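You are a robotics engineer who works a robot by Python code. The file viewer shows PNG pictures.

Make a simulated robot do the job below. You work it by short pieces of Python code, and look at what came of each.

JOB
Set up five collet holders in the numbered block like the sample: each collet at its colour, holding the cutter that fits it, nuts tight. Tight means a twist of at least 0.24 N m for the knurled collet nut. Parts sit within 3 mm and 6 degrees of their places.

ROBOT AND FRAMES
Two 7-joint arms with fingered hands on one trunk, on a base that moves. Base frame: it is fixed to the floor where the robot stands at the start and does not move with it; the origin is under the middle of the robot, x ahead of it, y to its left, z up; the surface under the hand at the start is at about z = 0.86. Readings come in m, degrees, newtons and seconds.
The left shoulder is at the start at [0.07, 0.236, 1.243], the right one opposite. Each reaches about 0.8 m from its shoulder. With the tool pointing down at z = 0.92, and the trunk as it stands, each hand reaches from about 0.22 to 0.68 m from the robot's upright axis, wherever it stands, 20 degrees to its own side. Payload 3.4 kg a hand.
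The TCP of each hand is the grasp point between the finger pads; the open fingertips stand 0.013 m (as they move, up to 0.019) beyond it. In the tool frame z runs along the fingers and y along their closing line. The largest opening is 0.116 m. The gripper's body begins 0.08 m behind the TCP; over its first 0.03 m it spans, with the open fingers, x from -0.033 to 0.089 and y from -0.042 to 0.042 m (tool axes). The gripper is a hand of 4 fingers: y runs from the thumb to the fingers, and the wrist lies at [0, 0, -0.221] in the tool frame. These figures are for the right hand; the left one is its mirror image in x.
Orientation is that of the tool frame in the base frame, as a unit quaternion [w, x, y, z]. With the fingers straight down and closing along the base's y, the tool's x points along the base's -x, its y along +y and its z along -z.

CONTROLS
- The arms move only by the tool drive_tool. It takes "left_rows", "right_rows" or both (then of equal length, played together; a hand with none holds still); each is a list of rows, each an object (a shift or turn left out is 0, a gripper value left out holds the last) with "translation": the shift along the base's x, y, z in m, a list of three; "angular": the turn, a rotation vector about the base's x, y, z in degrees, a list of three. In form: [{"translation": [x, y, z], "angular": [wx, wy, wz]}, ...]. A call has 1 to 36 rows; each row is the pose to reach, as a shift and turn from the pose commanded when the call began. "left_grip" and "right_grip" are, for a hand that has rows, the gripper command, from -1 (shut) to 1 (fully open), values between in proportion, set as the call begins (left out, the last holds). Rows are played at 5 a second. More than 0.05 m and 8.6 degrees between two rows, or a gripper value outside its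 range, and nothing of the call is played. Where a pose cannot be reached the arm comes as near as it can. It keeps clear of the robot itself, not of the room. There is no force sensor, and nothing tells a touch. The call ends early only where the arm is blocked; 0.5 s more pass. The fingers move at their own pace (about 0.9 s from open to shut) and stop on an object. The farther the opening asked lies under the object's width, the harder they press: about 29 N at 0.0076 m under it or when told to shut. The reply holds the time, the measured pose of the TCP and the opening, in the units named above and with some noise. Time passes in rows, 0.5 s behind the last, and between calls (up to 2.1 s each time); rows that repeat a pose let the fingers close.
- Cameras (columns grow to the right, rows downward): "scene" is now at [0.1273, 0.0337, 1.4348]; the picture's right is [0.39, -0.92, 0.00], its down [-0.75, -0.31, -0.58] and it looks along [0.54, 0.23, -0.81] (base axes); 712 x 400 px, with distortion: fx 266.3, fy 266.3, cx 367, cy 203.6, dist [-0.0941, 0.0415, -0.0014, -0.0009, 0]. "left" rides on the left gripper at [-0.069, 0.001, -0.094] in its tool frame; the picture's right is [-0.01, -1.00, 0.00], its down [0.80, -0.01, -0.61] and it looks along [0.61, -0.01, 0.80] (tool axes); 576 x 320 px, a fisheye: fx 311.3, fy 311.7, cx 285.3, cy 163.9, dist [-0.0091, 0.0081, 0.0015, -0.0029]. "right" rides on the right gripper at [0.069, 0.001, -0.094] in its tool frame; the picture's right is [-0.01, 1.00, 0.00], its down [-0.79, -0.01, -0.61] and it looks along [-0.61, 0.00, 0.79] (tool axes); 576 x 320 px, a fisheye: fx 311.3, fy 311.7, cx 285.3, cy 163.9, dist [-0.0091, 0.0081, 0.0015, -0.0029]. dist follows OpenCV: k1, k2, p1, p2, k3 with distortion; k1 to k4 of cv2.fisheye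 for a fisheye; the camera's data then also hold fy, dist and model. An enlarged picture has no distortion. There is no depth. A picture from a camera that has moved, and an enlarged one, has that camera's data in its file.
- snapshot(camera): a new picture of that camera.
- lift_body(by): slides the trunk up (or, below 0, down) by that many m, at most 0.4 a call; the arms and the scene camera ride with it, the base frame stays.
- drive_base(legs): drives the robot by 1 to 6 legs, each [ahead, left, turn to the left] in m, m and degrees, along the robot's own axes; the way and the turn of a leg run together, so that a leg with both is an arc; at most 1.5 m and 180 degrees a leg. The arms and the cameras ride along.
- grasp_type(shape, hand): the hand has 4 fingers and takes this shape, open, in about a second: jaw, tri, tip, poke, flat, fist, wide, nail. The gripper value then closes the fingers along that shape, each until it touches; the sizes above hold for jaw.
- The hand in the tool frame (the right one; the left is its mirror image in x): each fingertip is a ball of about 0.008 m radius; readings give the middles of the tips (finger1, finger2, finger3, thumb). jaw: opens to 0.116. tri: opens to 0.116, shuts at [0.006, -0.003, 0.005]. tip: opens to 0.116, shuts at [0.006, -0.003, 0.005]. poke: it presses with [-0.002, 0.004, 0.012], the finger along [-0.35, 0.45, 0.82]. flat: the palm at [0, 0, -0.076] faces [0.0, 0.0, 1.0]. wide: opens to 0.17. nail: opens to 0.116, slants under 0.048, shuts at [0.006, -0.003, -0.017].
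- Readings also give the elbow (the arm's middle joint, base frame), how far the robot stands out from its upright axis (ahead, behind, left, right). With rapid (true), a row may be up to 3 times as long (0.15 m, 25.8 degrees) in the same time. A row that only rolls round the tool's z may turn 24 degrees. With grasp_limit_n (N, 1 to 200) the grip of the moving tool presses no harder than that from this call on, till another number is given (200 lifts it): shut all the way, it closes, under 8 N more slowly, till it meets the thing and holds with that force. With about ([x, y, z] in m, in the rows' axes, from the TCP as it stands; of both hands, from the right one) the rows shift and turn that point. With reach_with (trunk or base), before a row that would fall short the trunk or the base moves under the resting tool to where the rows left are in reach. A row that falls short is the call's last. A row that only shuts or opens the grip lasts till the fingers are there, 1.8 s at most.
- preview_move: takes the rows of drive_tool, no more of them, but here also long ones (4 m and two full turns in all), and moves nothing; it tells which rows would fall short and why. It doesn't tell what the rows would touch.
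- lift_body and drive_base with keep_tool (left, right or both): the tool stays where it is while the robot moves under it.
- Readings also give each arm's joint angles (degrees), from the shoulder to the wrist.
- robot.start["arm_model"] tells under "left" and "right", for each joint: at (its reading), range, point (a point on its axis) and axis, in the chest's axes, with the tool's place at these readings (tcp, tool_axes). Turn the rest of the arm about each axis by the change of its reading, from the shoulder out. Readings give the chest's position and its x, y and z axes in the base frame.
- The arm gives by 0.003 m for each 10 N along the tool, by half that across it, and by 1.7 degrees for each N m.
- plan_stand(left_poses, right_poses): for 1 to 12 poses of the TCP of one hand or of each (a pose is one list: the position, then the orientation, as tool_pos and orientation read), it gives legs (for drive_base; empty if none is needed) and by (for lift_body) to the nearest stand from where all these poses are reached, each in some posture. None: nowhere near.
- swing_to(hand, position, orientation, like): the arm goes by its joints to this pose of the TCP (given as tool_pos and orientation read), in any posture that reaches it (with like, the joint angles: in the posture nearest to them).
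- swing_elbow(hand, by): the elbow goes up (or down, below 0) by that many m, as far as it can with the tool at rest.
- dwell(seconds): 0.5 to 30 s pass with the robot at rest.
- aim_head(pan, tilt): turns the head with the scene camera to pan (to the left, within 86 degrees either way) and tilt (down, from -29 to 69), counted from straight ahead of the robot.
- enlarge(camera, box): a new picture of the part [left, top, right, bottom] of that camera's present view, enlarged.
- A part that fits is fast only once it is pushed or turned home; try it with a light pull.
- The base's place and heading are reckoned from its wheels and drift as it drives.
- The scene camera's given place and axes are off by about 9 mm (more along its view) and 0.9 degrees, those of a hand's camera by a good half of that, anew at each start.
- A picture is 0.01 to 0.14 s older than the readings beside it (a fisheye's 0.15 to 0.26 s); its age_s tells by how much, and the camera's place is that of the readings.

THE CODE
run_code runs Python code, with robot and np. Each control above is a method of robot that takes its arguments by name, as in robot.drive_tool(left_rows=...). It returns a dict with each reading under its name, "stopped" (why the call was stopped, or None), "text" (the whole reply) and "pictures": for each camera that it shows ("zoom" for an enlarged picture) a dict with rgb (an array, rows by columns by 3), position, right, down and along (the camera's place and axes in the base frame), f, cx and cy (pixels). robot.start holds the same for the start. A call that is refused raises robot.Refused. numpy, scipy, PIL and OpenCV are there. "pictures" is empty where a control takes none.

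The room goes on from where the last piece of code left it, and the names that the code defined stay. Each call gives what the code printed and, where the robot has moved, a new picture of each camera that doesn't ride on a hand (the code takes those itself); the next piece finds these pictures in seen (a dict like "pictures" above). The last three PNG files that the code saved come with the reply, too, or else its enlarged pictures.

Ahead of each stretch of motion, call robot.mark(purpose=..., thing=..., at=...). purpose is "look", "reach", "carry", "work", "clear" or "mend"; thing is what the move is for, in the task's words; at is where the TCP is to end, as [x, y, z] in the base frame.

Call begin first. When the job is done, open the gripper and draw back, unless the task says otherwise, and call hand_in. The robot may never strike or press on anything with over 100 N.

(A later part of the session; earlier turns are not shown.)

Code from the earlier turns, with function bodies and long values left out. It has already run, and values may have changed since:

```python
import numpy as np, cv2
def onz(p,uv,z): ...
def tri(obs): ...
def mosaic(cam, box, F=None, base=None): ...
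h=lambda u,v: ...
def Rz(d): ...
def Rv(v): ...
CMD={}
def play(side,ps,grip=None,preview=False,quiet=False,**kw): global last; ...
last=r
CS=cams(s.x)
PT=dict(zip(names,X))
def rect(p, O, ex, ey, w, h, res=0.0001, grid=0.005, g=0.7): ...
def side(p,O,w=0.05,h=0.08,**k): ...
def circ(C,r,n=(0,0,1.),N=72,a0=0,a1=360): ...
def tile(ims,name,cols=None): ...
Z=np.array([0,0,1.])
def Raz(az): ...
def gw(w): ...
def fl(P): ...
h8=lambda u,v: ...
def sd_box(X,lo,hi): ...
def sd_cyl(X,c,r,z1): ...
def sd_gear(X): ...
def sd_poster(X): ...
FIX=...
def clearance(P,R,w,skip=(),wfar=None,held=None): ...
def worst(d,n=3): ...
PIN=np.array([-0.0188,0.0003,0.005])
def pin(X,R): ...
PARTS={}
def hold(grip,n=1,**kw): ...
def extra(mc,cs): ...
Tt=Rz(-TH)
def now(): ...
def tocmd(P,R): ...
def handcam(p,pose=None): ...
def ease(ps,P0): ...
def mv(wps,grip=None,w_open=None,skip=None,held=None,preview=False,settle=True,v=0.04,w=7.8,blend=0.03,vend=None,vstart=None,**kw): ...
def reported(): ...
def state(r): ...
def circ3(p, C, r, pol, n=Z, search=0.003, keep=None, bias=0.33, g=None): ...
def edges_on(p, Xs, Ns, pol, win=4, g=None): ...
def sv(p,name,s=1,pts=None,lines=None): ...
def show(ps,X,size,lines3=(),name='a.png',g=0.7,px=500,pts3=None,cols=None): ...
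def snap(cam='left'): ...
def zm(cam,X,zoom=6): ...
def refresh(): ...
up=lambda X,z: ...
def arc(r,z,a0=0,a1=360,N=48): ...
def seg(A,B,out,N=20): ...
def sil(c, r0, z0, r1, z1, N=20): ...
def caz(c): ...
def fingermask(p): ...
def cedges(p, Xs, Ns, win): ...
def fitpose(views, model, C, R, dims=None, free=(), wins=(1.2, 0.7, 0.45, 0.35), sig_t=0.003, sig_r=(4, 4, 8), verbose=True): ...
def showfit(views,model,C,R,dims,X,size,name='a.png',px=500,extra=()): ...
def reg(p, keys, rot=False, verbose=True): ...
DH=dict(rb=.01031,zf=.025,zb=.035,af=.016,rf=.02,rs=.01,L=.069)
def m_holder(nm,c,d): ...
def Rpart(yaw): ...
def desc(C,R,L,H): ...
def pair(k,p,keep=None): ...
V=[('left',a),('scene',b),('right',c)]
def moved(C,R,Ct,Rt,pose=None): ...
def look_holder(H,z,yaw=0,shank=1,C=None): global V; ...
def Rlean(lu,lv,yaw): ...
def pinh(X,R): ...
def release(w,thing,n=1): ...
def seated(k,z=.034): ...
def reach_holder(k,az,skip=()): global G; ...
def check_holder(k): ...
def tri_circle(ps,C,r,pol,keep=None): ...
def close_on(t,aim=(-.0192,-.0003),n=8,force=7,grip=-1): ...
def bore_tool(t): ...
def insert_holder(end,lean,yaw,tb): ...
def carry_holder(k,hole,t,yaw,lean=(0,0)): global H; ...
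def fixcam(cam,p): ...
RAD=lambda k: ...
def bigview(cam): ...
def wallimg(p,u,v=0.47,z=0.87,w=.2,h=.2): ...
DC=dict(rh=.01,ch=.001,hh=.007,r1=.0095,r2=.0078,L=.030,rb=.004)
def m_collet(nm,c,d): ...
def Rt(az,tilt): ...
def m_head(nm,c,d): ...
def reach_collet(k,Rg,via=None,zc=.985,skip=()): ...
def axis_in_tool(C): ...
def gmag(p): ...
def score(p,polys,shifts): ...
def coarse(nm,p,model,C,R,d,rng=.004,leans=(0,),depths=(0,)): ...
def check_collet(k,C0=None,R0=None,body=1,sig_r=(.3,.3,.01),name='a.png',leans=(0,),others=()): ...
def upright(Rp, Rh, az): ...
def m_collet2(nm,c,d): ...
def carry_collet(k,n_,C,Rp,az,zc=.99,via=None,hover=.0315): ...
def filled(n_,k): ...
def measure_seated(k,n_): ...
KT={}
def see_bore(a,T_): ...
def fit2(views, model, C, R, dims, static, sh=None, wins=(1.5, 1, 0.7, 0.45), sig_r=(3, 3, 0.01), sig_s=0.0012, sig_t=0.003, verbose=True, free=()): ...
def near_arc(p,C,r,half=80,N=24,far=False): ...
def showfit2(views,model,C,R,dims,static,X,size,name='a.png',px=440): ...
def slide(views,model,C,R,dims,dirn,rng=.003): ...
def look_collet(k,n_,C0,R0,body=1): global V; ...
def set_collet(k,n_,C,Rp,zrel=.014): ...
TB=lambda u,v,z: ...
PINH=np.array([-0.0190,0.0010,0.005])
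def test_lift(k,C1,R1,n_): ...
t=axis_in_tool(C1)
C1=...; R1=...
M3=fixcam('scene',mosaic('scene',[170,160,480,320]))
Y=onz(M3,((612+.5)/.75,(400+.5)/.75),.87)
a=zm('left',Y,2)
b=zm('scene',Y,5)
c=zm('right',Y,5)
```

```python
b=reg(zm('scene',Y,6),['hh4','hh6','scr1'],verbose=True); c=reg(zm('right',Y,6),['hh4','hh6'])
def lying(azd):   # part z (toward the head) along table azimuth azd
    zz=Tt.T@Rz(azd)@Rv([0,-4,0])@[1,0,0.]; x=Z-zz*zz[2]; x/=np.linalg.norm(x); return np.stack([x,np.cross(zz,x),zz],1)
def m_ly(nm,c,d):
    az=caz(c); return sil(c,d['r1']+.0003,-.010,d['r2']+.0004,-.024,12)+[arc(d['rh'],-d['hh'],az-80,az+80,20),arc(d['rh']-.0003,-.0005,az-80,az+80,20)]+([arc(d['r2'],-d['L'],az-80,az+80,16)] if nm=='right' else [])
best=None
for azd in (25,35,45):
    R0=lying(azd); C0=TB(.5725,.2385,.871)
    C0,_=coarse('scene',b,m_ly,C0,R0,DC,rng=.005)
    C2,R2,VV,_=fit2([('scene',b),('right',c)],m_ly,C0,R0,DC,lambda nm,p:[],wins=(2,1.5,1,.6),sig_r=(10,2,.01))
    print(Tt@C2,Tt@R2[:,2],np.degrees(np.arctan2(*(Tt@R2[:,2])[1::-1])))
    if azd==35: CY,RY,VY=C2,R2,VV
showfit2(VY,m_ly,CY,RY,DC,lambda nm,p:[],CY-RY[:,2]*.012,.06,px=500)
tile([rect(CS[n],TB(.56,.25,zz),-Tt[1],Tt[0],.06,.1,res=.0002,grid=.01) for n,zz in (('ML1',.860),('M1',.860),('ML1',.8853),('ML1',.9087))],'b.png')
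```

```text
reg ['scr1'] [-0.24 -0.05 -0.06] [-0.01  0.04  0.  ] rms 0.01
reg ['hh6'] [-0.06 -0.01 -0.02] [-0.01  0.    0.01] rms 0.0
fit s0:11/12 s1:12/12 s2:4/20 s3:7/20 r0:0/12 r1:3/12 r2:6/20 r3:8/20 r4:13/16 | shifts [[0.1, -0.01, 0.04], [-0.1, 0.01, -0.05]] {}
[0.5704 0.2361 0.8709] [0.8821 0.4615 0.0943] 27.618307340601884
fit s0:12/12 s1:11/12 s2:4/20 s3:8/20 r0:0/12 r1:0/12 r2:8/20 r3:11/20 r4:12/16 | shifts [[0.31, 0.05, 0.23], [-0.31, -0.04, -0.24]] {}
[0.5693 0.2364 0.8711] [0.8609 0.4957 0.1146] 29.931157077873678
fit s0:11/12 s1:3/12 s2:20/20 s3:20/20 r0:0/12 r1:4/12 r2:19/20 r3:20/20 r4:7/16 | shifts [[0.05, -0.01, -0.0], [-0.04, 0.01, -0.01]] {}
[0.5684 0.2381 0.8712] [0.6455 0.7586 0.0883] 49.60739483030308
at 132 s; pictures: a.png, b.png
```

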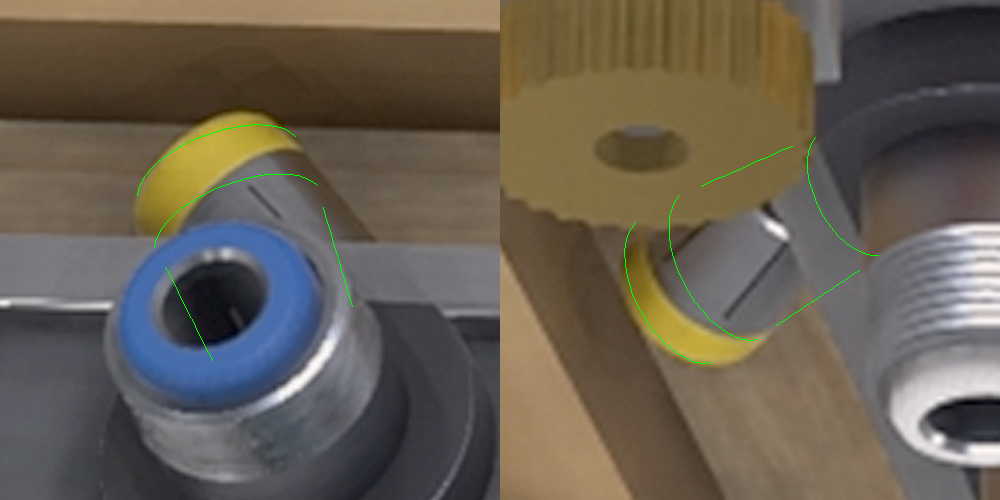

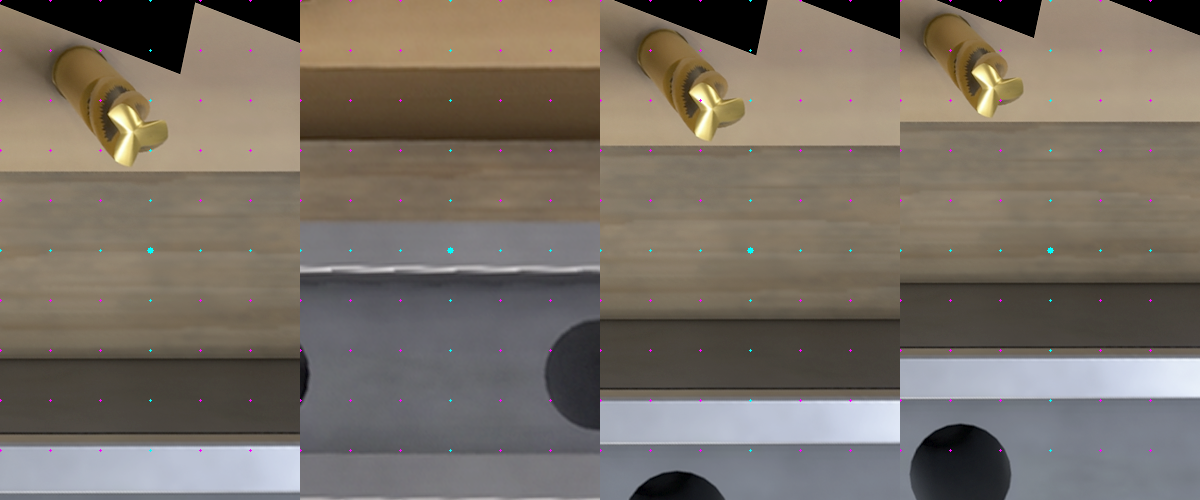

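```python
h75=lambda u,v:((u+.5)/.75-.5,(v+.5)/.75-.5)
o={'baseBLtop':[('MR0',h(846,400)),('ML1',h(1347,150))],
'baseFLtop':[('M0',(1319,989)),('M1',h8(1063,880)),('ML1',h(1244,449)),('MR0',h(869,163))],
'baseBRtop':[('MR0',h(345,540)),('MR1',h8(455,584))],
'baseFRtop':[('M1',h8(1579,957)),('MR1',h8(712,571))],
'barFLtop':[('M1',h8(1066,738)),('ML1',h(1508,396)),('M0',(1321,820))],
'barBLtop':[('ML1',h(1579,257)),('M1',h8(1078,684))],
'footFL':[('M0',(1478,745)),('M1',h8(1200,639))],
'footFR':[('M0',(1513,747)),('M1',h8(1230,640))],
'ledgeFLlow':[('M0',(1463,678)),('M1',h8(1188,589)),('MR1',h8(388,1022))],
'stripFR':[('M0',(1214,779)),('M1',h8(973,673)),('MR0',h(1020,371)),('MR1',h8(560,1082))],
'rackFR':[('M0',(1236,659)),('M1',h8(990,560)),('MR0',h(1010,528)),('MR1',h8(427,1099))],
'brkFR':[('M0',(1236,966)),('M1',h8(991,850)),('MR0',h(953,165))],
'railBR':[('M0',(1188,829)),('M1',h8(947,734)),('ML1',h(1156,357))]}
for k,v in o.items():
    X,e=tri([(CS[n],uv) for n,uv in v]); print(k,Tt@X,np.round(np.array(e)*1000,1))
tile([rect(CS[n],TB(.60,.05,zz),-Tt[1],Tt[0],.16,.2,res=.0004,grid=.02) for n,zz in (('MR0',.860),('MR0',.895),('M1',.895),('M1',.860))],'b.png')
```

```text
baseBLtop [0.5658 0.0367 0.8778] [0.3 0.3]
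baseFLtop [0.4835 0.0473 0.8762] [0.2 0.9 0.4 0.9]
baseBRtop [ 0.5359 -0.1905  0.8777] [0.2 0.2]
baseFRtop [ 0.4536 -0.1795  0.8762] [0.3 0.3]
barFLtop [0.5104 0.0434 0.9528] [1.6 0.5 1.2]
barBLtop [0.5395 0.0398 0.9526] [0.8 0.8]
footFL [ 0.6219 -0.0123  0.8648] [0.2 0.2]
footFR [ 0.6239 -0.028   0.8616] [0.3 0.3]
ledgeFLlow [ 0.6198 -0.0056  0.9142] [2.  1.5 3.5]
stripFR [0.5797 0.0985 0.89  ] [1.2 2.2 1.1 0.6]
rackFR [0.6451 0.0965 0.894 ] [0.9 2.3 1.3 1.8]
brkFR [0.4988 0.0826 0.8686] [0.6 0.8 0.2]
railBR [0.538  0.1023 0.9075] [0.2 0.2 0.1]
at 132 s; pictures: b.png
```

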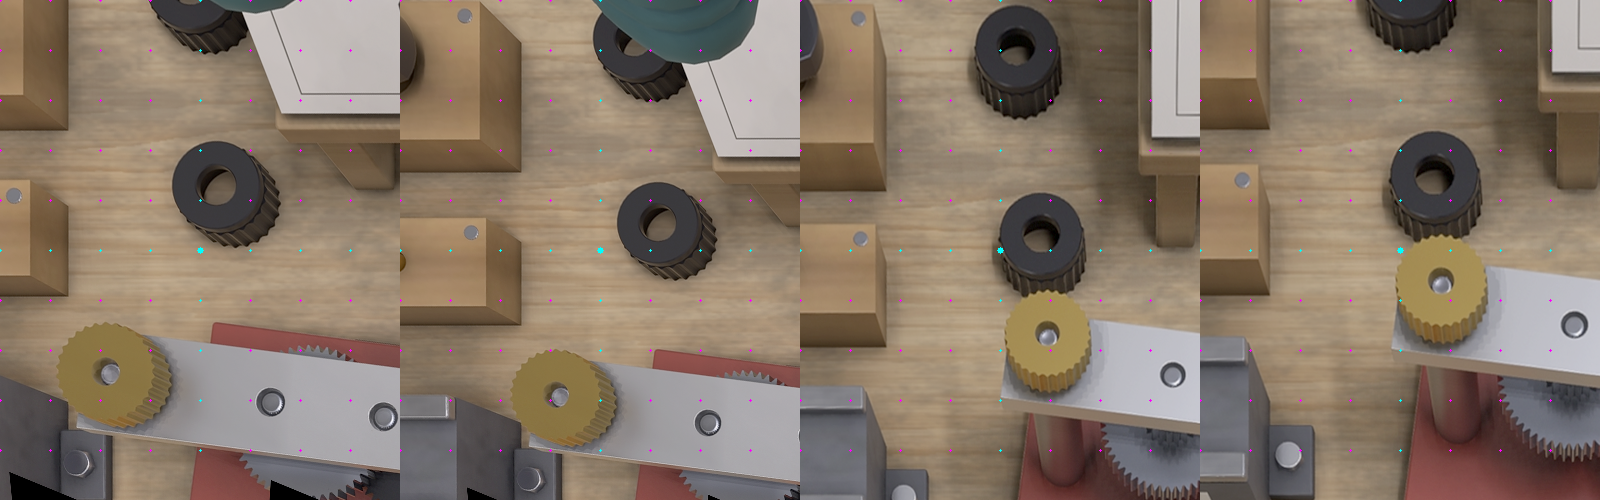

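```python
FIX['block']=lambda X:np.minimum.reduce([sd_box(X,[.4882,.102,.8],[.5385,.431,.9034]),sd_box(X,[.4882,.102,.8],[.4963,.431,.9085]),sd_box(X,[.5303,.102,.8],[.5385,.431,.9085]),sd_box(X,[.498,.082,.8],[.528,.451,.872])])
FIX['strip']=lambda X:sd_box(X,[.5815,.1025,.8],[.617,.431,.8853]); FIX['rack']=lambda X:sd_box(X,[.648,.1025,.8],[.703,.431,.8895])
def sd_gear(X):
    Y=(X-[.5097,-.0715,0])@Rz(-7.5)
    return np.minimum.reduce([sd_box(Y,[-.015,-.115,.94],[.015,.115,.954]),sd_cyl(Y,[0,.098],.017,.968),sd_cyl(Y,[0,-.098],.017,.969),sd_box(Y,[-.0415,-.115,.8],[.0415,.115,.8775]),sd_box(Y,[-.031,-.088,.8],[.031,.088,.92])])
def sd_poster(X):
    n=np.array([-.256,0,.157]); n/=np.linalg.norm(n)
    return np.minimum.reduce([np.maximum((X-[.619,0,.929])@n,sd_box(X,[.615,-.40,.91],[.85,-.0105,1.19])),sd_box(X,[.616,-.40,.91],[.85,-.005,.93]),sd_box(X,[.621,-.028,.8],[.85,-.011,.92])])
FIX['gearbox']=sd_gear; FIX['poster']=sd_poster
PINF=np.array([0.019,0.0005,0.005])
def lying_pick(Cm,yaw,w=.028,skip=('table',)):
    # Cm: middle of the collet (table frame); yaw: head direction
    hd=Rz(yaw)@[1,0,0.]; out=[]
    for pair,pn in (('near',PINH),('far',PINF)):
        for side_,az in (('head-cam',yaw),('head-away',yaw+180)):
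            for tl in ((0,15,30,42) if pair=='near' else (0,-15,-30,-45,-60)):
                R=Rt(az,tl); X=Tt.T@(np.r_[Cm,.8705]+hd*.009)
                c=clearance(X-R@pn,R,w,skip=skip); out.append((worst(c,1)[0][1],pair,side_,tl,worst(c,1)[0][0]))
    return sorted(out,reverse=True)
for Cm in [(.56,.075),(.56,.06),(.575,.06),(.59,.06),(.59,.045),(.62,.055)]:
    print(Cm,' '.join('%d:%.0f'%(yaw,lying_pick(np.array(Cm),yaw,skip=('table','nutE'))[0][0]) for yaw in range(0,360,20)))
# rake
for az in (90,):
  for th in (15,20,25,30,35):
    for pt in (0,-15):
        R=Tt.T@Rv([0,th,0])@Tt@Rt(az,pt); tips_=np.array([[.019,.066,.005],[.019,-.066,.005]]); tp=tips_[np.argmin((tips_@R.T)[:,2])]
        best=max((min(worst(clearance(TB(u,v,.8715)-R@tp,R,.116,skip=['table']),1)[0][::-1] for v in np.arange(.07,.29,.01)),u) for u in np.arange(.55,.572,.002))
        print(az,th,pt,tp,best)
```

```text
(0.56, 0.075) 0:-7 20:-8 40:-3 60:-9 80:-6 100:-6 120:-9 140:-9 160:-12 180:-10 200:-5 220:-7 240:-10 260:-10 280:-11 300:-13 320:-9 340:-8
(0.56, 0.06) 0:-5 20:-2 40:-1 60:-8 80:-7 100:-9 120:-11 140:-15 160:-17 180:-11 200:-10 220:-7 240:-11 260:-8 280:-12 300:-16 320:-15 340:-11
(0.575, 0.06) 0:-3 20:-6 40:2 60:-3 80:-7 100:-8 120:-10 140:-8 160:-8 180:-7 200:-1 220:-1 240:-3 260:-6 280:-12 300:-9 320:-9 340:-0
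(0.59, 0.06) 0:-3 20:-3 40:3 60:2 80:-1 100:0 120:-1 140:-3 160:-3 180:-1 200:-2 220:6 240:3 260:-1 280:-1 300:-4 320:4 340:-1
(0.59, 0.045) 0:-3 20:2 40:-1 60:4 80:2 100:-4 120:-6 140:-8 160:-1 180:-1 200:3 220:-2 240:3 260:-6 280:-8 300:-5 320:-3 340:-7
(0.62, 0.055) 0:2 20:1 40:2 60:6 80:14 100:9 120:5 140:5 160:-2 180:1 200:1 220:-0 240:3 260:12 280:11 300:6 320:0 340:-1
90 15 0 [ 0.019 -0.066  0.005] ((10.1, 'strip'), np.float64(0.558))
90 15 -15 [ 0.019 -0.066  0.005] ((-3.6, 'gearbox'), np.float64(0.5700000000000001))
90 20 0 [ 0.019 -0.066  0.005] ((9.2, 'block'), np.float64(0.556))
90 20 -15 [ 0.019 -0.066  0.005] ((0.6, 'gearbox'), np.float64(0.5660000000000001))
90 25 0 [ 0.019 -0.066  0.005] ((8.7, 'strip'), np.float64(0.556))
90 25 -15 [ 0.019 -0.066  0.005] ((3.3, 'gearbox'), np.float64(0.56))
90 30 0 [ 0.019 -0.066  0.005] ((7.2, 'block'), np.float64(0.554))
90 30 -15 [ 0.019 -0.066  0.005] ((5.9, 'gearbox'), np.float64(0.554))
90 35 0 [ 0.019 -0.066  0.005] ((6.1, 'strip'), np.float64(0.554))
90 35 -15 [ 0.019 -0.066  0.005] ((4.4, 'c10'), np.float64(0.552))
at 132 s; pictures: none, as the robot has not moved
```

```python
PARTS['yellow']=[(TB(.565,.234,.882),.012),(TB(.553,.22,.880),.011)]
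PINH=np.array([-0.0197,0.0006,0.005])
P,R=now(); X0=P+R@PIN; Rg=Raz(78); G=PT['red']-Z*.0065+TB(.0012,.0025,0)
wps=[pin(up(X0,.978),R),pinh(TB(.52,.2,.985),Raz(135)),pinh(TB(.475,.085,.99),Raz(115)),pinh(TB(.425,-.03,.98),Raz(95)),pinh(TB(.41,-.16,.965),Raz(80)),pinh(up(G,.935),Rg),pinh(G,Rg)]
robot.mark(purpose='reach',thing='red collet',at=fl(wps[-1][0]))
r=mv(wps,grip=gw(.030),w_open=.031,skip=[],blend=.02,vend=.005)
C1,R1=check_collet('red',PT['red']+TB(.0012,.0025,0)); t=axis_in_tool(C1); print(t)
c=zm('right',PT['red'],3); P,R=now(); show([c],PT['red'],.08,[circ(PT['red'],.01)]+[circ(P+R@x-TB(.0012,.0025,0),.008,n=P-c['position']) for x in np.array(r['left_fingertips'])],'b.png',px=420)
```

```text
clear [('red', 3.8), ('gearbox', 12.6), ('table', 14.8), ('Hhole6', 23.0)]
t 137.5 pin(table) [ 0.4068 -0.2112  0.8831] reported-mine mm [ 0.1 -0.7 -0.6] deg [-0.08  0.02  0.33] w 0.0308 q [66.1, -5.1, -90.5, 81.0, -113.8, 87.9, 96.6] cz 1.2407
fit [('l0', '0/24'), ('l1', '16/16'), ('l2', '16/16'), ('l3', '15/16')] {}
top-map [ 0.46  0.34 -0.12] in tool [-0.0201  0.0002 -0.0014] lean [0.17 0.94]
[-0.0201  0.0002  0.0045]
at 138 s; pictures: scene, a.png, b.png
```

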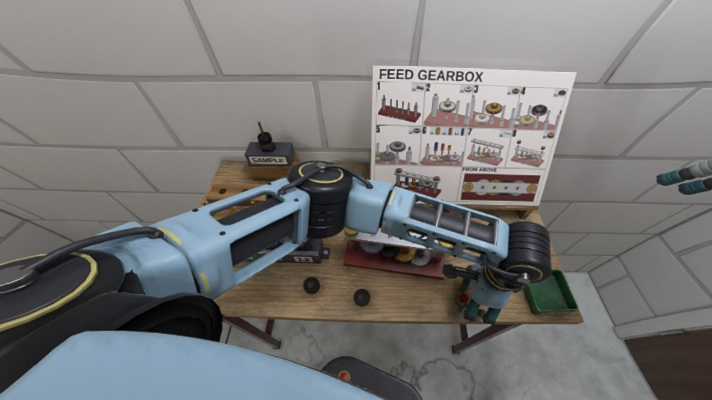

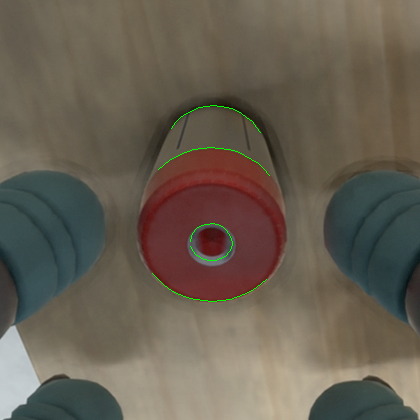

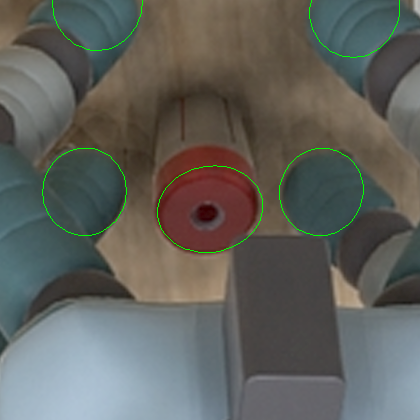

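```python
r=close_on(t,aim=(-.0198,.0004),n=7,force=7.5); C1,R1=check_collet('red',C1,sig_r=(3,3,.01),leans=(-6,-3,0,3,6)); t=axis_in_tool(C1); print(t,r['left_grip_width'],r['left_fingertips'])
C1,R1,dd=test_lift('red',C1,R1,4); print(dd,last['left_grip_width'],last['left_fingertips'])
```

```text
closed t 139.7 near gap 14.9 far gap -6.1 mid [-0.0186  0.0004  0.0042]
fit [('l0', '9/24'), ('l1', '15/16'), ('l2', '15/16'), ('l3', '12/16')] {}
top-map [-1.01 -0.57 -0.05] in tool [-0.0194  0.0011 -0.0013] lean [-5.47 -0.44]
[-0.0194  0.0011  0.0045] 0.0092 [[-0.0182, 0.0158, 0.0042], [0.0193, 0.0044, 0.0049], [0.0187, -0.0055, 0.0044], [-0.0191, -0.0151, 0.0042]]
t 140.8 pin(table) [ 0.4068 -0.2112  0.8871] reported-mine mm [ 0.5 -0.9 -1.1] deg [-0.06  0.04  0.38] w 0.009 q [66.4, -4.9, -90.2, 81.4, -113.5, 88.3, 96.8] cz 1.2407
near gap 14.9
fit [('l0', '1/24'), ('l1', '16/16'), ('l2', '16/16'), ('l3', '13/16')] {}
top-map [ 0.29 -0.07 -0.1 ] in tool [-0.0194  0.0008 -0.0012] lean [-0.27  0.99]
0.0003159136280608905 0.009 [[-0.0182, 0.0158, 0.0042], [0.0193, 0.0044, 0.0049], [0.0186, -0.0065, 0.0057], [-0.0191, -0.0151, 0.0042]]
at 141 s; pictures: scene, a.png, b.png
```

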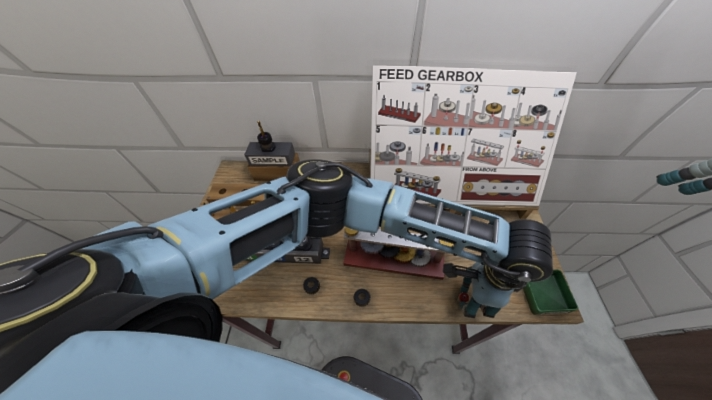

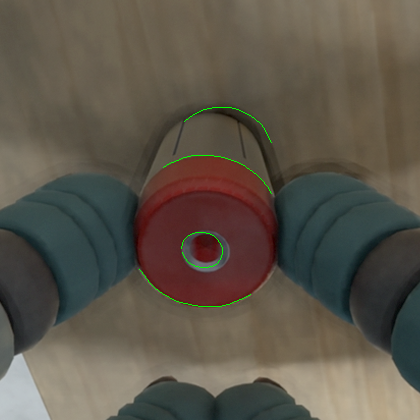

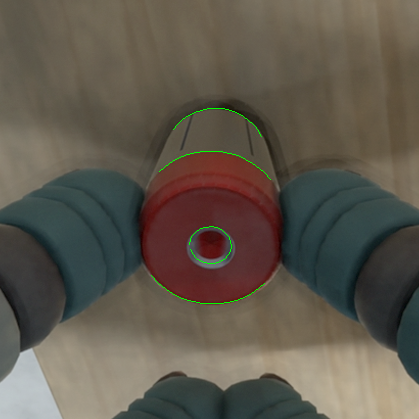

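```python
P,R=now(); tin=(C1-P)@R; Rin=R.T@R1; PARTS.pop('red')
held=np.array([np.r_[(C1-R1[:,2]*z-P)@R,.009] for z in (.009,.015,.021)])
at=lambda X,az:moved(C1,R1,X,upright(R1,R,az),(P,R))
r=mv([at(up(C1,.94),78),at(TB(.42,-.1,.96),90),at(TB(.45,.05,.995),110)],w_open=.018,skip=['table'],held=held,v=0.03,blend=.025,vstart=.005,vend=.008)
P2,R2=now(); C2,R2p=check_collet('red',P2+R2@tin,R2@Rin,sig_r=(3,3,.01),leans=(-3,0,3),name='b.png'); print((C2-P2)@R2-tin,r['left_fingertips'])
```

```text
clear [('gearbox', 12.2), ('nutB', 71.5), ('block', 82.9), ('K12', 86.9)]
t 144.1 pin(table) [0.4506 0.0497 0.9888] reported-mine mm [ 0.8  0.1 -0.3] deg [-0.01  0.03 -0.06] w 0.009 q [66.7, 52.6, -73.2, 136.8, -100.2, 99.2, 123.1] cz 1.2417
fit [('l0', '4/24'), ('l1', '16/16'), ('l2', '16/16'), ('l3', '14/16')] {}
top-map [-0.02 -0.05  0.19] in tool [-0.0193  0.0008 -0.0014] lean [-0.38  0.11]
[ 0.      0.     -0.0002] [[-0.0182, 0.0158, 0.0042], [0.0193, 0.0044, 0.0049], [0.0186, -0.0065, 0.0057], [-0.0191, -0.0151, 0.0042]]
at 144 s; pictures: scene, b.png
```

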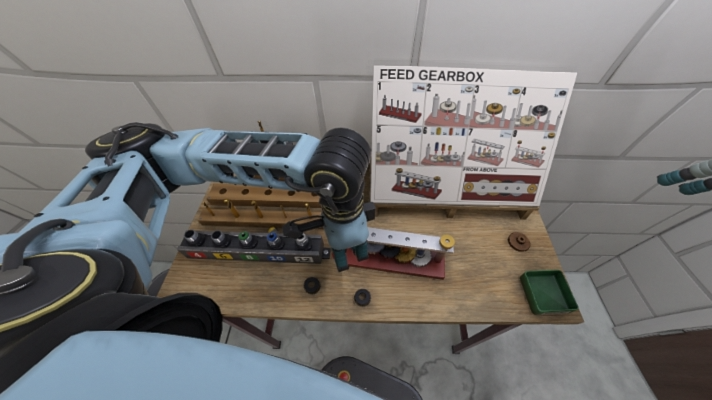

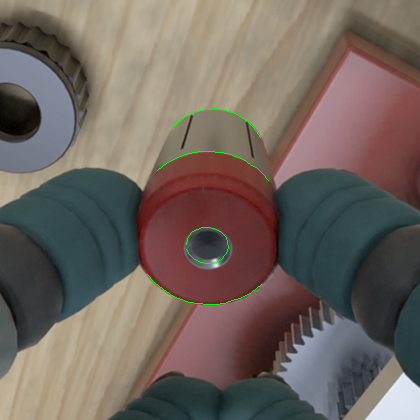

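```python
T_=PT['hh4']; C1,R1=C2,R2p; P,R=now(); Ru=upright(R1,R,160)
at=lambda X,az:moved(C1,R1,X,upright(R1,R,az),(P,R))
r=mv([at(TB(.50,.125,1.005),125),at(TB(.515,.22,1.005),138),at(up(T_,1.003),160),at(T_+Z*.032,160)],w_open=.018,skip=['table','Hhole4'],held=held,v=0.028,blend=.022,vstart=.008,vend=.003)
C1,R1=look_collet('red',4,T_+Z*.032,Ru)
```

```text
clear [('gearbox', 18.9), ('K8', 31.0), ('K12', 31.3), ('K10', 31.5)]
t 148.8 pin(table) [0.5136 0.3956 0.9627] reported-mine mm [-0.4  0.2 -0.2] deg [-0.16  0.03  0.21] w 0.0082 q [62.2, 119.7, -83.0, 121.2, -86.1, 69.3, 93.2] cz 1.2437
  in tool [-0.0191  0.0003 -0.0014]
start shift [-0.09  1.1  -0.23]
fit l0:3/24 l1:14/16 l2:16/16 l3:14/16 ls0:24/24 s0:0/12 s1:12/12 s2:16/16 s3:8/16 ss0:13/24 r0:12/12 r1:9/12 r2:15/16 r3:0/16 rs0:24/24 | shifts [[-0.18, 1.14, 0.15], [0.29, 0.06, 0.22], [0.04, -0.03, -0.07]] {}
top-H [ 0.16  1.6  32.08] end-H [-0.42  0.97  2.59] lean(u,v) deg [1.13 1.23] yaw 82.06
at 149 s; pictures: scene, a.png
```

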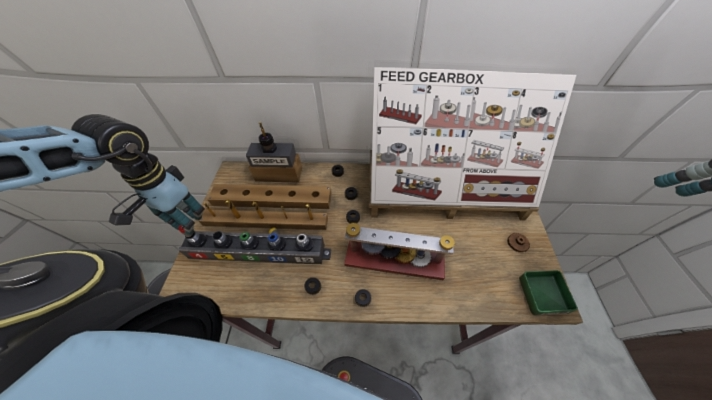

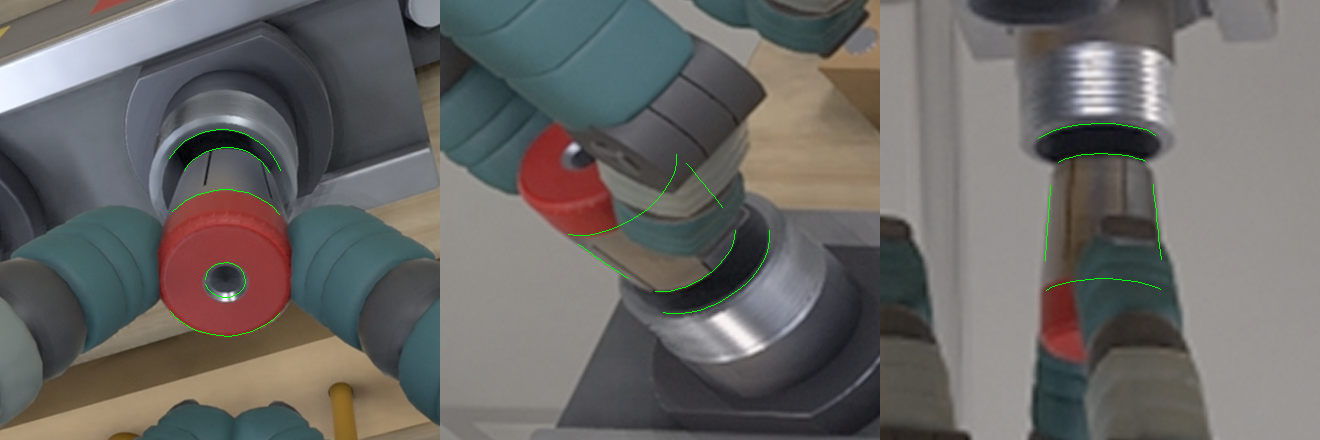

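```python
set_collet('red',4,C1,R1,zrel=.0138)
PINN=np.array([0,0,.0045])
def pinn(X,R): return (np.asarray(X)-R@PINN,R)
for k in ('nutE','nutD','nutC'):
    res_=[]
    for az in range(60,200,5):
        for tl in (0,-5,5,8):
            c=clearance(*pinn(PT[k]-Z*.007,Rt(az,tl)),.032,skip=[k,'table']+(['nutE'] if k!='nutE' else [])+(['nutD'] if k=='nutC' else [])); res_.append((worst(c,1)[0][1],az,tl,worst(c,1)[0][0]))
    for tl in (0,-5,5,8): print(k,tl,sorted([x for x in res_ if x[2]==tl],reverse=True)[:3])
# sample
XS=TB(.768,.2668,1.005)
tile([side(CS[n],XS-Z*.01,.06,.12,res=.0002,grid=.005,g=.5) for n in ('MR1','M0','ML2','M1')],'a.png')
```

```text
t 150.0 pin(table) [0.5137 0.3943 0.9444] reported-mine mm [-0.9  0.1 -0.5] deg [-0.2   0.08  0.19] w 0.0082 q [60.9, 118.0, -85.2, 120.4, -87.7, 66.3, 94.1] cz 1.2437
released 151.1 0.0273
nutE 0 [(9.5, 100, 0, 'gearbox'), (7.8, 95, 0, 'gearbox'), (7.1, 105, 0, 'gearbox')]
nutE -5 [(5.6, 105, -5, 'poster'), (4.6, 100, -5, 'poster'), (3.4, 95, -5, 'poster')]
nutE 5 [(7.0, 100, 5, 'c8'), (5.7, 85, 5, 'poster'), (5.6, 90, 5, 'c8')]
nutE 8 [(6.1, 85, 8, 'c8'), (4.1, 130, 8, 'gearbox'), (3.6, 135, 8, 'gearbox')]
nutD 0 [(0.3, 110, 0, 'poster'), (0.3, 70, 0, 'poster'), (-0.8, 105, 0, 'poster')]
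nutD -5 [(-7.3, 60, -5, 'poster'), (-7.4, 125, -5, 'poster'), (-7.6, 130, -5, 'poster')]
nutD 5 [(9.3, 100, 5, 'poster'), (9.3, 80, 5, 'poster'), (8.9, 95, 5, 'poster')]
nutD 8 [(15.6, 95, 8, 'poster'), (15.6, 85, 8, 'poster'), (15.5, 90, 8, 'poster')]
nutC 0 [(2.7, 155, 0, 'wall'), (1.7, 150, 0, 'wall'), (1.3, 160, 0, 'wall')]
nutC -5 [(-3.7, 90, -5, 'wall'), (-5.2, 85, -5, 'wall'), (-5.4, 140, -5, 'wall')]
nutC 5 [(10.8, 195, 5, 'wall'), (10.8, 165, 5, 'wall'), (10.8, 160, 5, 'wall')]
nutC 8 [(16.9, 190, 8, 'wall'), (16.9, 170, 8, 'wall'), (16.6, 185, 8, 'wall')]
at 151 s; pictures: scene, c.png, a.png
```

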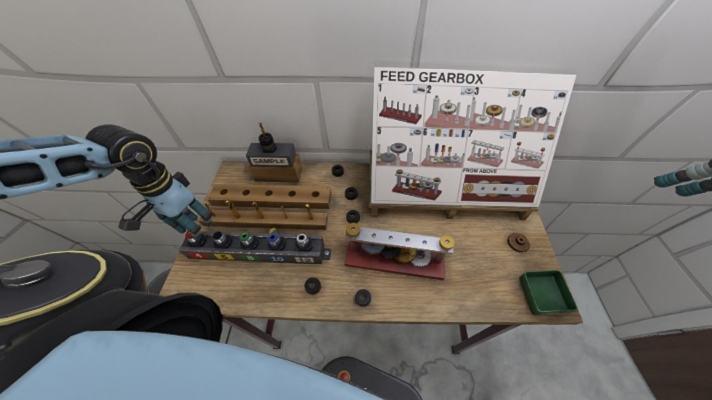

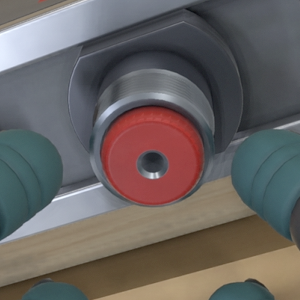

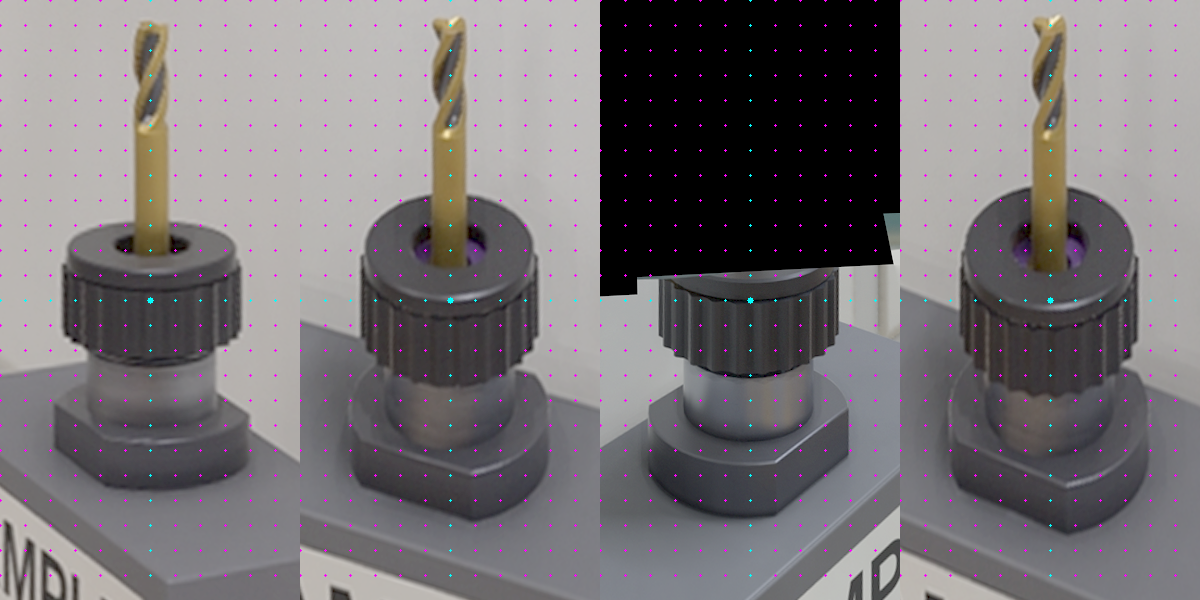

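```python
DN=dict(ro=.0168,ri=.008,rk=.018,H=.018)
def m_nut(nm,c,d):
    az=caz(c); out=[arc(d['ro'],0,az+100,az+260,30)]
    if d.get('hole',1): out.append(arc(d['ri'],0,az-75,az+75,16))
    if d.get('near',0): out.append(arc(d['ro'],0,az-70,az+70,24))
    return out
for k,vs in (('nutB',('M0','M1','ML0','ML1','MR1')),('nutA',('M0','M1','ML0','ML1','MR1'))):
    C,R,d=fitpose([('s',CS[n]) for n in vs],m_nut,PT[k],Rpart(0),DN,free=('ro','ri'),wins=(.8,.5,.4),sig_r=(.01,.01,.01)); print(Tt@C)
DN.update(ro=d['ro'],ri=d['ri'])
Vs=[('s',CS[n]) for n in ('MR1','M0','M1','M2')]
Cs,Rs,_=fitpose(Vs,m_nut,XS+Z*.001,Rpart(0),DN,wins=(1.2,.8,.5,.4),sig_r=(.01,.01,.01)); print('sample nut top',Tt@Cs)
def m_fl(nm,c,d):
    hy=.0105; out=[seg([d['af'],-hy,-d['zf']],[d['af'],hy,-d['zf']],[1,0,0]),seg([d['af'],-hy,-d['zb']],[d['af'],hy,-d['zb']],[1,0,0])]
    s=1 if c[1]>0 else -1; out+=[arc(d['rf'],-d['zf'],s*42,s*100,14),arc(d['rf'],-d['zb'],s*42,s*85,14)]; return out
Vf=[('s',CS[n]) for n in ('MR1','M0','ML2','M1')]
Cf,Rf,_=fitpose(Vf,m_fl,Cs-Z*.008,Rpart(0),DH,wins=(1.2,.8,.5,.4),sig_r=(.01,.01,3)); print('sample nose top',Tt@Cf,'nut top - nose',(Cs-Cf)*1000)
Cf2,Rf2,_=fitpose([('s',CS[n]) for n in ('M0','ML2','M1','ML3')],m_fl,PT['h1'],Rpart(-14.8),DH,wins=(1.2,.8,.5,.4),sig_r=(.01,.01,3)); print('check on h1',(Cf2-PT['h1'])*1000)
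tile(showfit(Vs[:2],m_nut,Cs,Rs,DN,Cs-Z*.02,.06,None,px=350)+showfit(Vf[:3],m_fl,Cf,Rf,DH,Cs-Z*.02,.06,None,px=350),'a.png')
```

```text
fit [('s0', '30/30'), ('s1', '10/16'), ('s0', '26/30'), ('s1', '9/16'), ('s0', '30/30'), ('s1', '16/16'), ('s0', '30/30'), ('s1', '16/16'), ('s0', '30/30'), ('s1', '16/16')] {'ro': np.float64(16.84), 'ri': np.float64(7.51)}
[0.4083 0.0022 0.8781]
fit [('s0', '30/30'), ('s1', '16/16'), ('s0', '27/30'), ('s1', '15/16'), ('s0', '28/30'), ('s1', '9/16'), ('s0', '30/30'), ('s1', '10/16'), ('s0', '30/30'), ('s1', '16/16')] {'ro': np.float64(16.91), 'ri': np.float64(7.67)}
[0.4312 0.1146 0.878 ]
fit [('s0', '28/30'), ('s1', '16/16'), ('s0', '30/30'), ('s1', '16/16'), ('s0', '30/30'), ('s1', '15/16'), ('s0', '30/30'), ('s1', '15/16')] {}
sample nut top [0.7683 0.2671 1.0058]
fit [('s0', '20/20'), ('s1', '20/20'), ('s2', '14/14'), ('s3', '14/14'), ('s0', '15/20'), ('s1', '20/20'), ('s2', '13/14'), ('s3', '14/14'), ('s0', '0/20'), ('s1', '20/20'), ('s2', '0/14'), ('s3', '14/14'), ('s0', '10/20'), ('s1', '20/20'), ('s2', '13/14'), ('s3', '14/14')] {}
sample nose top [0.7684 0.2672 0.9975] nut top - nose [-0.1138 -0.1455  8.306 ]
fit [('s0', '12/20'), ('s1', '15/20'), ('s2', '14/14'), ('s3', '14/14'), ('s0', '20/20'), ('s1', '14/20'), ('s2', '11/14'), ('s3', '7/14'), ('s0', '4/20'), ('s1', '13/20'), ('s2', '14/14'), ('s3', '14/14'), ('s0', '20/20'), ('s1', '11/20'), ('s2', '14/14'), ('s3', '11/14')] {}
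check on h1 [ 0.0619  0.1596 -0.5223]
at 151 s; pictures: a.png
```

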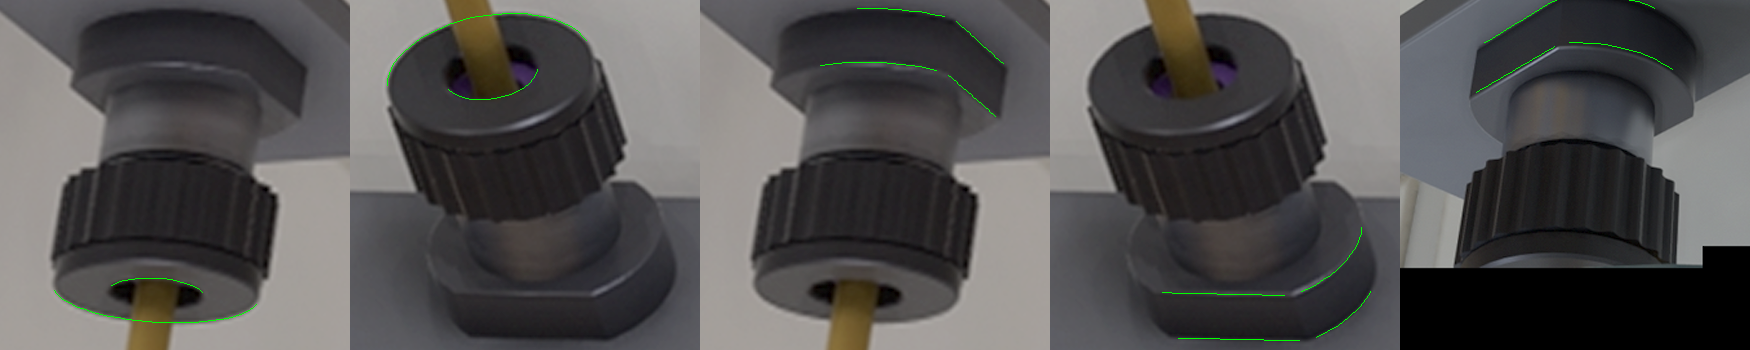

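```python
DN.update(ro=.01688,ri=.0077)
def m_nut(nm,c,d):
    az=caz(c); out=[]
    if nm=='left': out=[arc(d['ro'],0,az+155,az+205,14),arc(d['ro'],0,az-30,az+30,14),arc(d['ro'],0,az+68,az+112,12),arc(d['ro'],0,az-112,az-68,12),arc(d['ri'],0,az-100,az+100,24)]
    else: out=[arc(d['ro'],0,az+100,az+260,30),arc(d['ri'],0,az-75,az+75,16)]
    return out
def check_nut(C0,R0=None,sig_r=(.2,.2,.01),name='a.png',rng=.004):
    R0=Rpart(0) if R0 is None else R0; a=zm('left',C0-Z*.004,2.8); P,R=now()
    C1,R1=coarse('left',a,m_nut,C0,R0,DN,rng=rng,depths=(-.002,-.001,0,.001,.002))
    C1,R1,_=fitpose([('left',a)],m_nut,C1,R1,DN,wins=(.7,.5,.35),sig_r=sig_r); t=(C1-P)@R
    print('top-map',np.round(Tt@(C1-C0)*1000,2),'in tool',t,'lean',np.round(np.degrees((Tt@R1[:,2])[:2]),2))
    showfit([('left',a)],m_nut,C1,R1,DN,C0-Z*.004,.07,name,px=420); return C1,R1
def reach_nut(k,Rg,via=(),zc=.99,z0=.978,**kw):
    G=PT[k]-Z*.007; P,R=now()
    robot.mark(purpose='reach',thing='collet nut',at=fl(pinn(G,Rg)[0]))
    wps=[(up(P,z0+.005),R)]+list(via)+[pinn(up(G,zc),Rg),pinn(G,Rg)]
    r=mv(wps,grip=gw(.032),w_open=.033,skip=['table'],v=0.04,blend=.02,vend=.005,**kw)
    if not kw.get('preview'): return check_nut(PT[k])
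C1,R1=reach_nut('nutE',Raz(100),via=[pinn(TB(.575,.2,.99),Raz(115))])
KT[4]=measure_seated('red',4)
```

```text
clear [('nutE', 4.7), ('K4', 7.8), ('gearbox', 9.2), ('Hhole4', 9.7)]
t 155.7 pin(table) [0.6148 0.0536 0.8706] reported-mine mm [-0.5  0.5 -0.6] deg [-0.18 -0.13  0.25] w 0.0315 q [58.9, 47.8, -76.8, 98.7, -111.9, 82.7, 81.7] cz 1.2456
fit [('l0', '14/14'), ('l1', '14/14'), ('l2', '9/12'), ('l3', '4/12'), ('l4', '14/24')] {}
top-map [0.7  2.22 1.43] in tool [-0.0021 -0.0011 -0.0039] lean [ 0.03 -0.05]
fit [('s0', '11/24'), ('s1', '13/16'), ('r0', '11/24'), ('r1', '16/16')] {}
red top-nose [0.54 0.5  3.79]
at 156 s; pictures: scene, a.png, b.png
```

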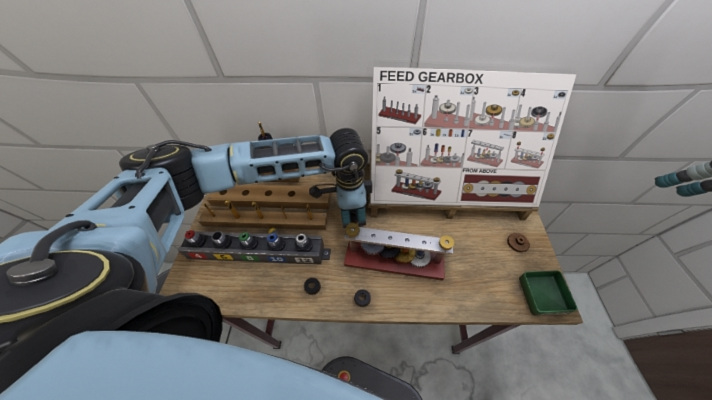

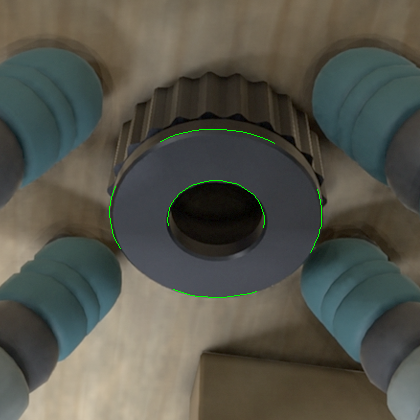

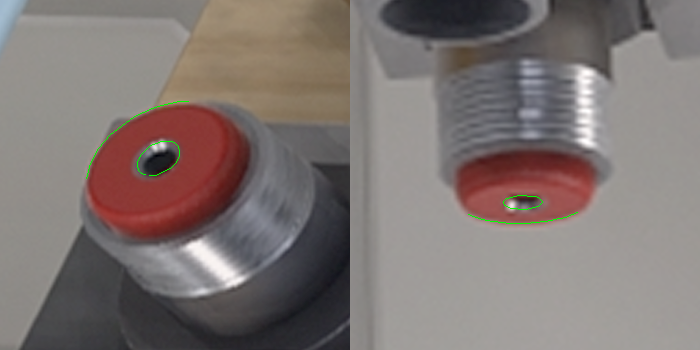

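```python
def close_nut(t,force=10,n=4):
    P,R=CMD['left']; d=np.r_[t[0],t[1],0]
    if np.linalg.norm(d)<.0005: d*=0
    r=play('left',[(P+R@d,R)]*n,grip=-1,quiet=True,grasp_limit_n=force); print('closed t',r['t'],r['left_grip_width'],r['left_fingertips']); return r
r=close_nut([-.0014,-.0011]); C1,R1=check_nut(PT['nutE']+TB(.0007,.0016,0),sig_r=(2,2,.01))
```

```text
closed t 157.1 0.013 [[-0.0191, 0.0126, 0.0044], [0.0196, 0.0139, 0.0039], [0.019, -0.0148, 0.0043], [-0.0194, -0.0121, 0.0034]]
fit [('l0', '13/14'), ('l1', '14/14'), ('l2', '6/12'), ('l3', '4/12'), ('l4', '17/24')] {}
top-map [-0.23  0.17  1.61] in tool [-0.0003  0.0003 -0.0041] lean [-0.23 -0.34]
at 157 s; pictures: scene, a.png
```

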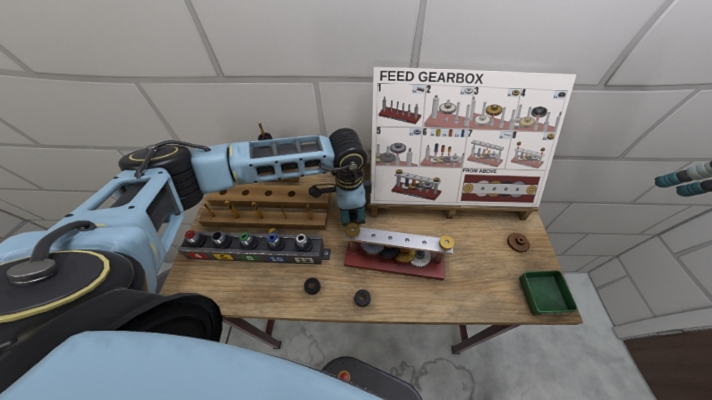

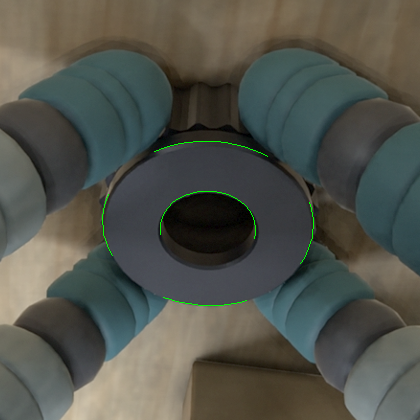

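```python
DNL=dict(DN,ro=.01705)
def m_nut2(nm,c,d):
    if nm=='left': return m_nut(nm,c,dict(d,ro=.01705))
    return m_nut(nm,c,d)
def st_flange(n_):
    T_=PT['hh%d'%n_]
    def st(nm,p):
        if nm=='left':
            Rp=Rpart(YH.get(n_,0)); c=(p['position']-T_)@Rp; out=[]
            if abs(caz(c))<60: out.append(T_+seg([DH['af'],-.0105,-DH['zf']],[DH['af'],.0105,-DH['zf']],[1,0,0])[0]@Rp.T)
            out.append(near_arc(p,T_-Z*.0245,.0126,50))
            return out
        az=np.radians(caz(p['position']-T_)); return [T_+x for x,_ in sil(p['position']-T_,.0125,-.022,.0125,-.015,8)] if nm=='right' else []
    return st
YH={}
def look_nut(n_,C0,R0,name='a.png',size=.075,wins=(1.2,.9,.6,.45)):
    global V
    T_=PT['hh%d'%n_]; X=C0-Z*.014; a=zm('left',X,2.4); b=zm('scene',X,6); c=zm('right',X,6); P,R=now()
    C1,R1=coarse('left',a,m_nut2,C0,R0,DN,rng=.002,depths=(-.001,0,.001))
    st=st_flange(n_); C2,R2,V,sh=fit2([('left',a),('scene',b),('right',c)],m_nut2,C1,R1,DN,st,wins=wins,sig_r=(1.5,1.5,.01)); desc(C2,R2,.018,T_); print('  in tool',(C2-sh-P)@R)
    showfit2(V,m_nut2,C2,R2,DN,st,X,size,name); return C2,R2
def carry_nut(k,n_,tin,Rp,az,zc=.988,via=(),hover=.0255,**kw):
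    T_=PT['hh%d'%n_]; P,R=now(); C=P+R@tin; PARTS.pop(k,None); Ru=upright(Rp,R,az)
    held=np.array([np.r_[tin+[.009*np.cos(a_),.009*np.sin(a_),.009],.009] for a_ in np.linspace(0,6.28,9)])
    at=lambda X,a_:moved(C,Rp,X,upright(Rp,R,a_),(P,R)); fin=at(T_+Z*hover,az)
    robot.mark(purpose='carry',thing='collet nut',at=fl(fin[0]-Z*.01))
    wps=[moved(C,Rp,up(C,zc),Rp)]+[at(X,a_) for X,a_ in via]+[at(up(T_,T_[2]+hover+.018),az),fin]
    r=mv(wps,w_open=.013,skip=['table'],held=held,v=0.035,blend=.018,vstart=.006,vend=.003,**kw)
    if not kw.get('preview'): return look_nut(n_,T_+Z*hover,Ru)
for n_ in (4,8,10,12): PARTS['K%d'%n_]=[(PT['hh%d'%n_]+Z*.0043,.01)]
C1,R1=carry_nut('nutE',12,np.array([.0005,.0003,-.0027]),Rpart(0),176,zc=.975,via=[(TB(.575,.085,.995),130)])
```

```text
clear [('K12', 3.2), ('Hhole12', 7.4), ('poster', 13.7), ('gearbox', 16.7)]
t 161.2 pin(table) [0.494  0.1405 0.9551] reported-mine mm [-0.1 -1.3  0.4] deg [-0.15  0.05  0.01] w 0.0125 q [55.2, 80.5, -68.3, 137.1, -102.9, 85.1, 163.9] cz 1.2449
fit l0:11/14 l1:9/14 l2:6/12 l3:5/12 l4:17/24 ls0:13/20 ls1:14/24 s0:10/30 s1:13/16 r0:12/30 r1:7/16 rs0:0/8 rs1:8/8 | shifts [[0.73, 1.36, -2.9], [-0.27, -0.54, -0.36], [0.31, 0.11, 0.37]] {}
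top-H [ 0.77  1.35 23.67] end-H [0.42 0.95 5.67] lean(u,v) deg [1.12 1.29] yaw 76.01
  in tool [ 0.0005  0.0003 -0.0038]
at 161 s; pictures: scene, a.png
```

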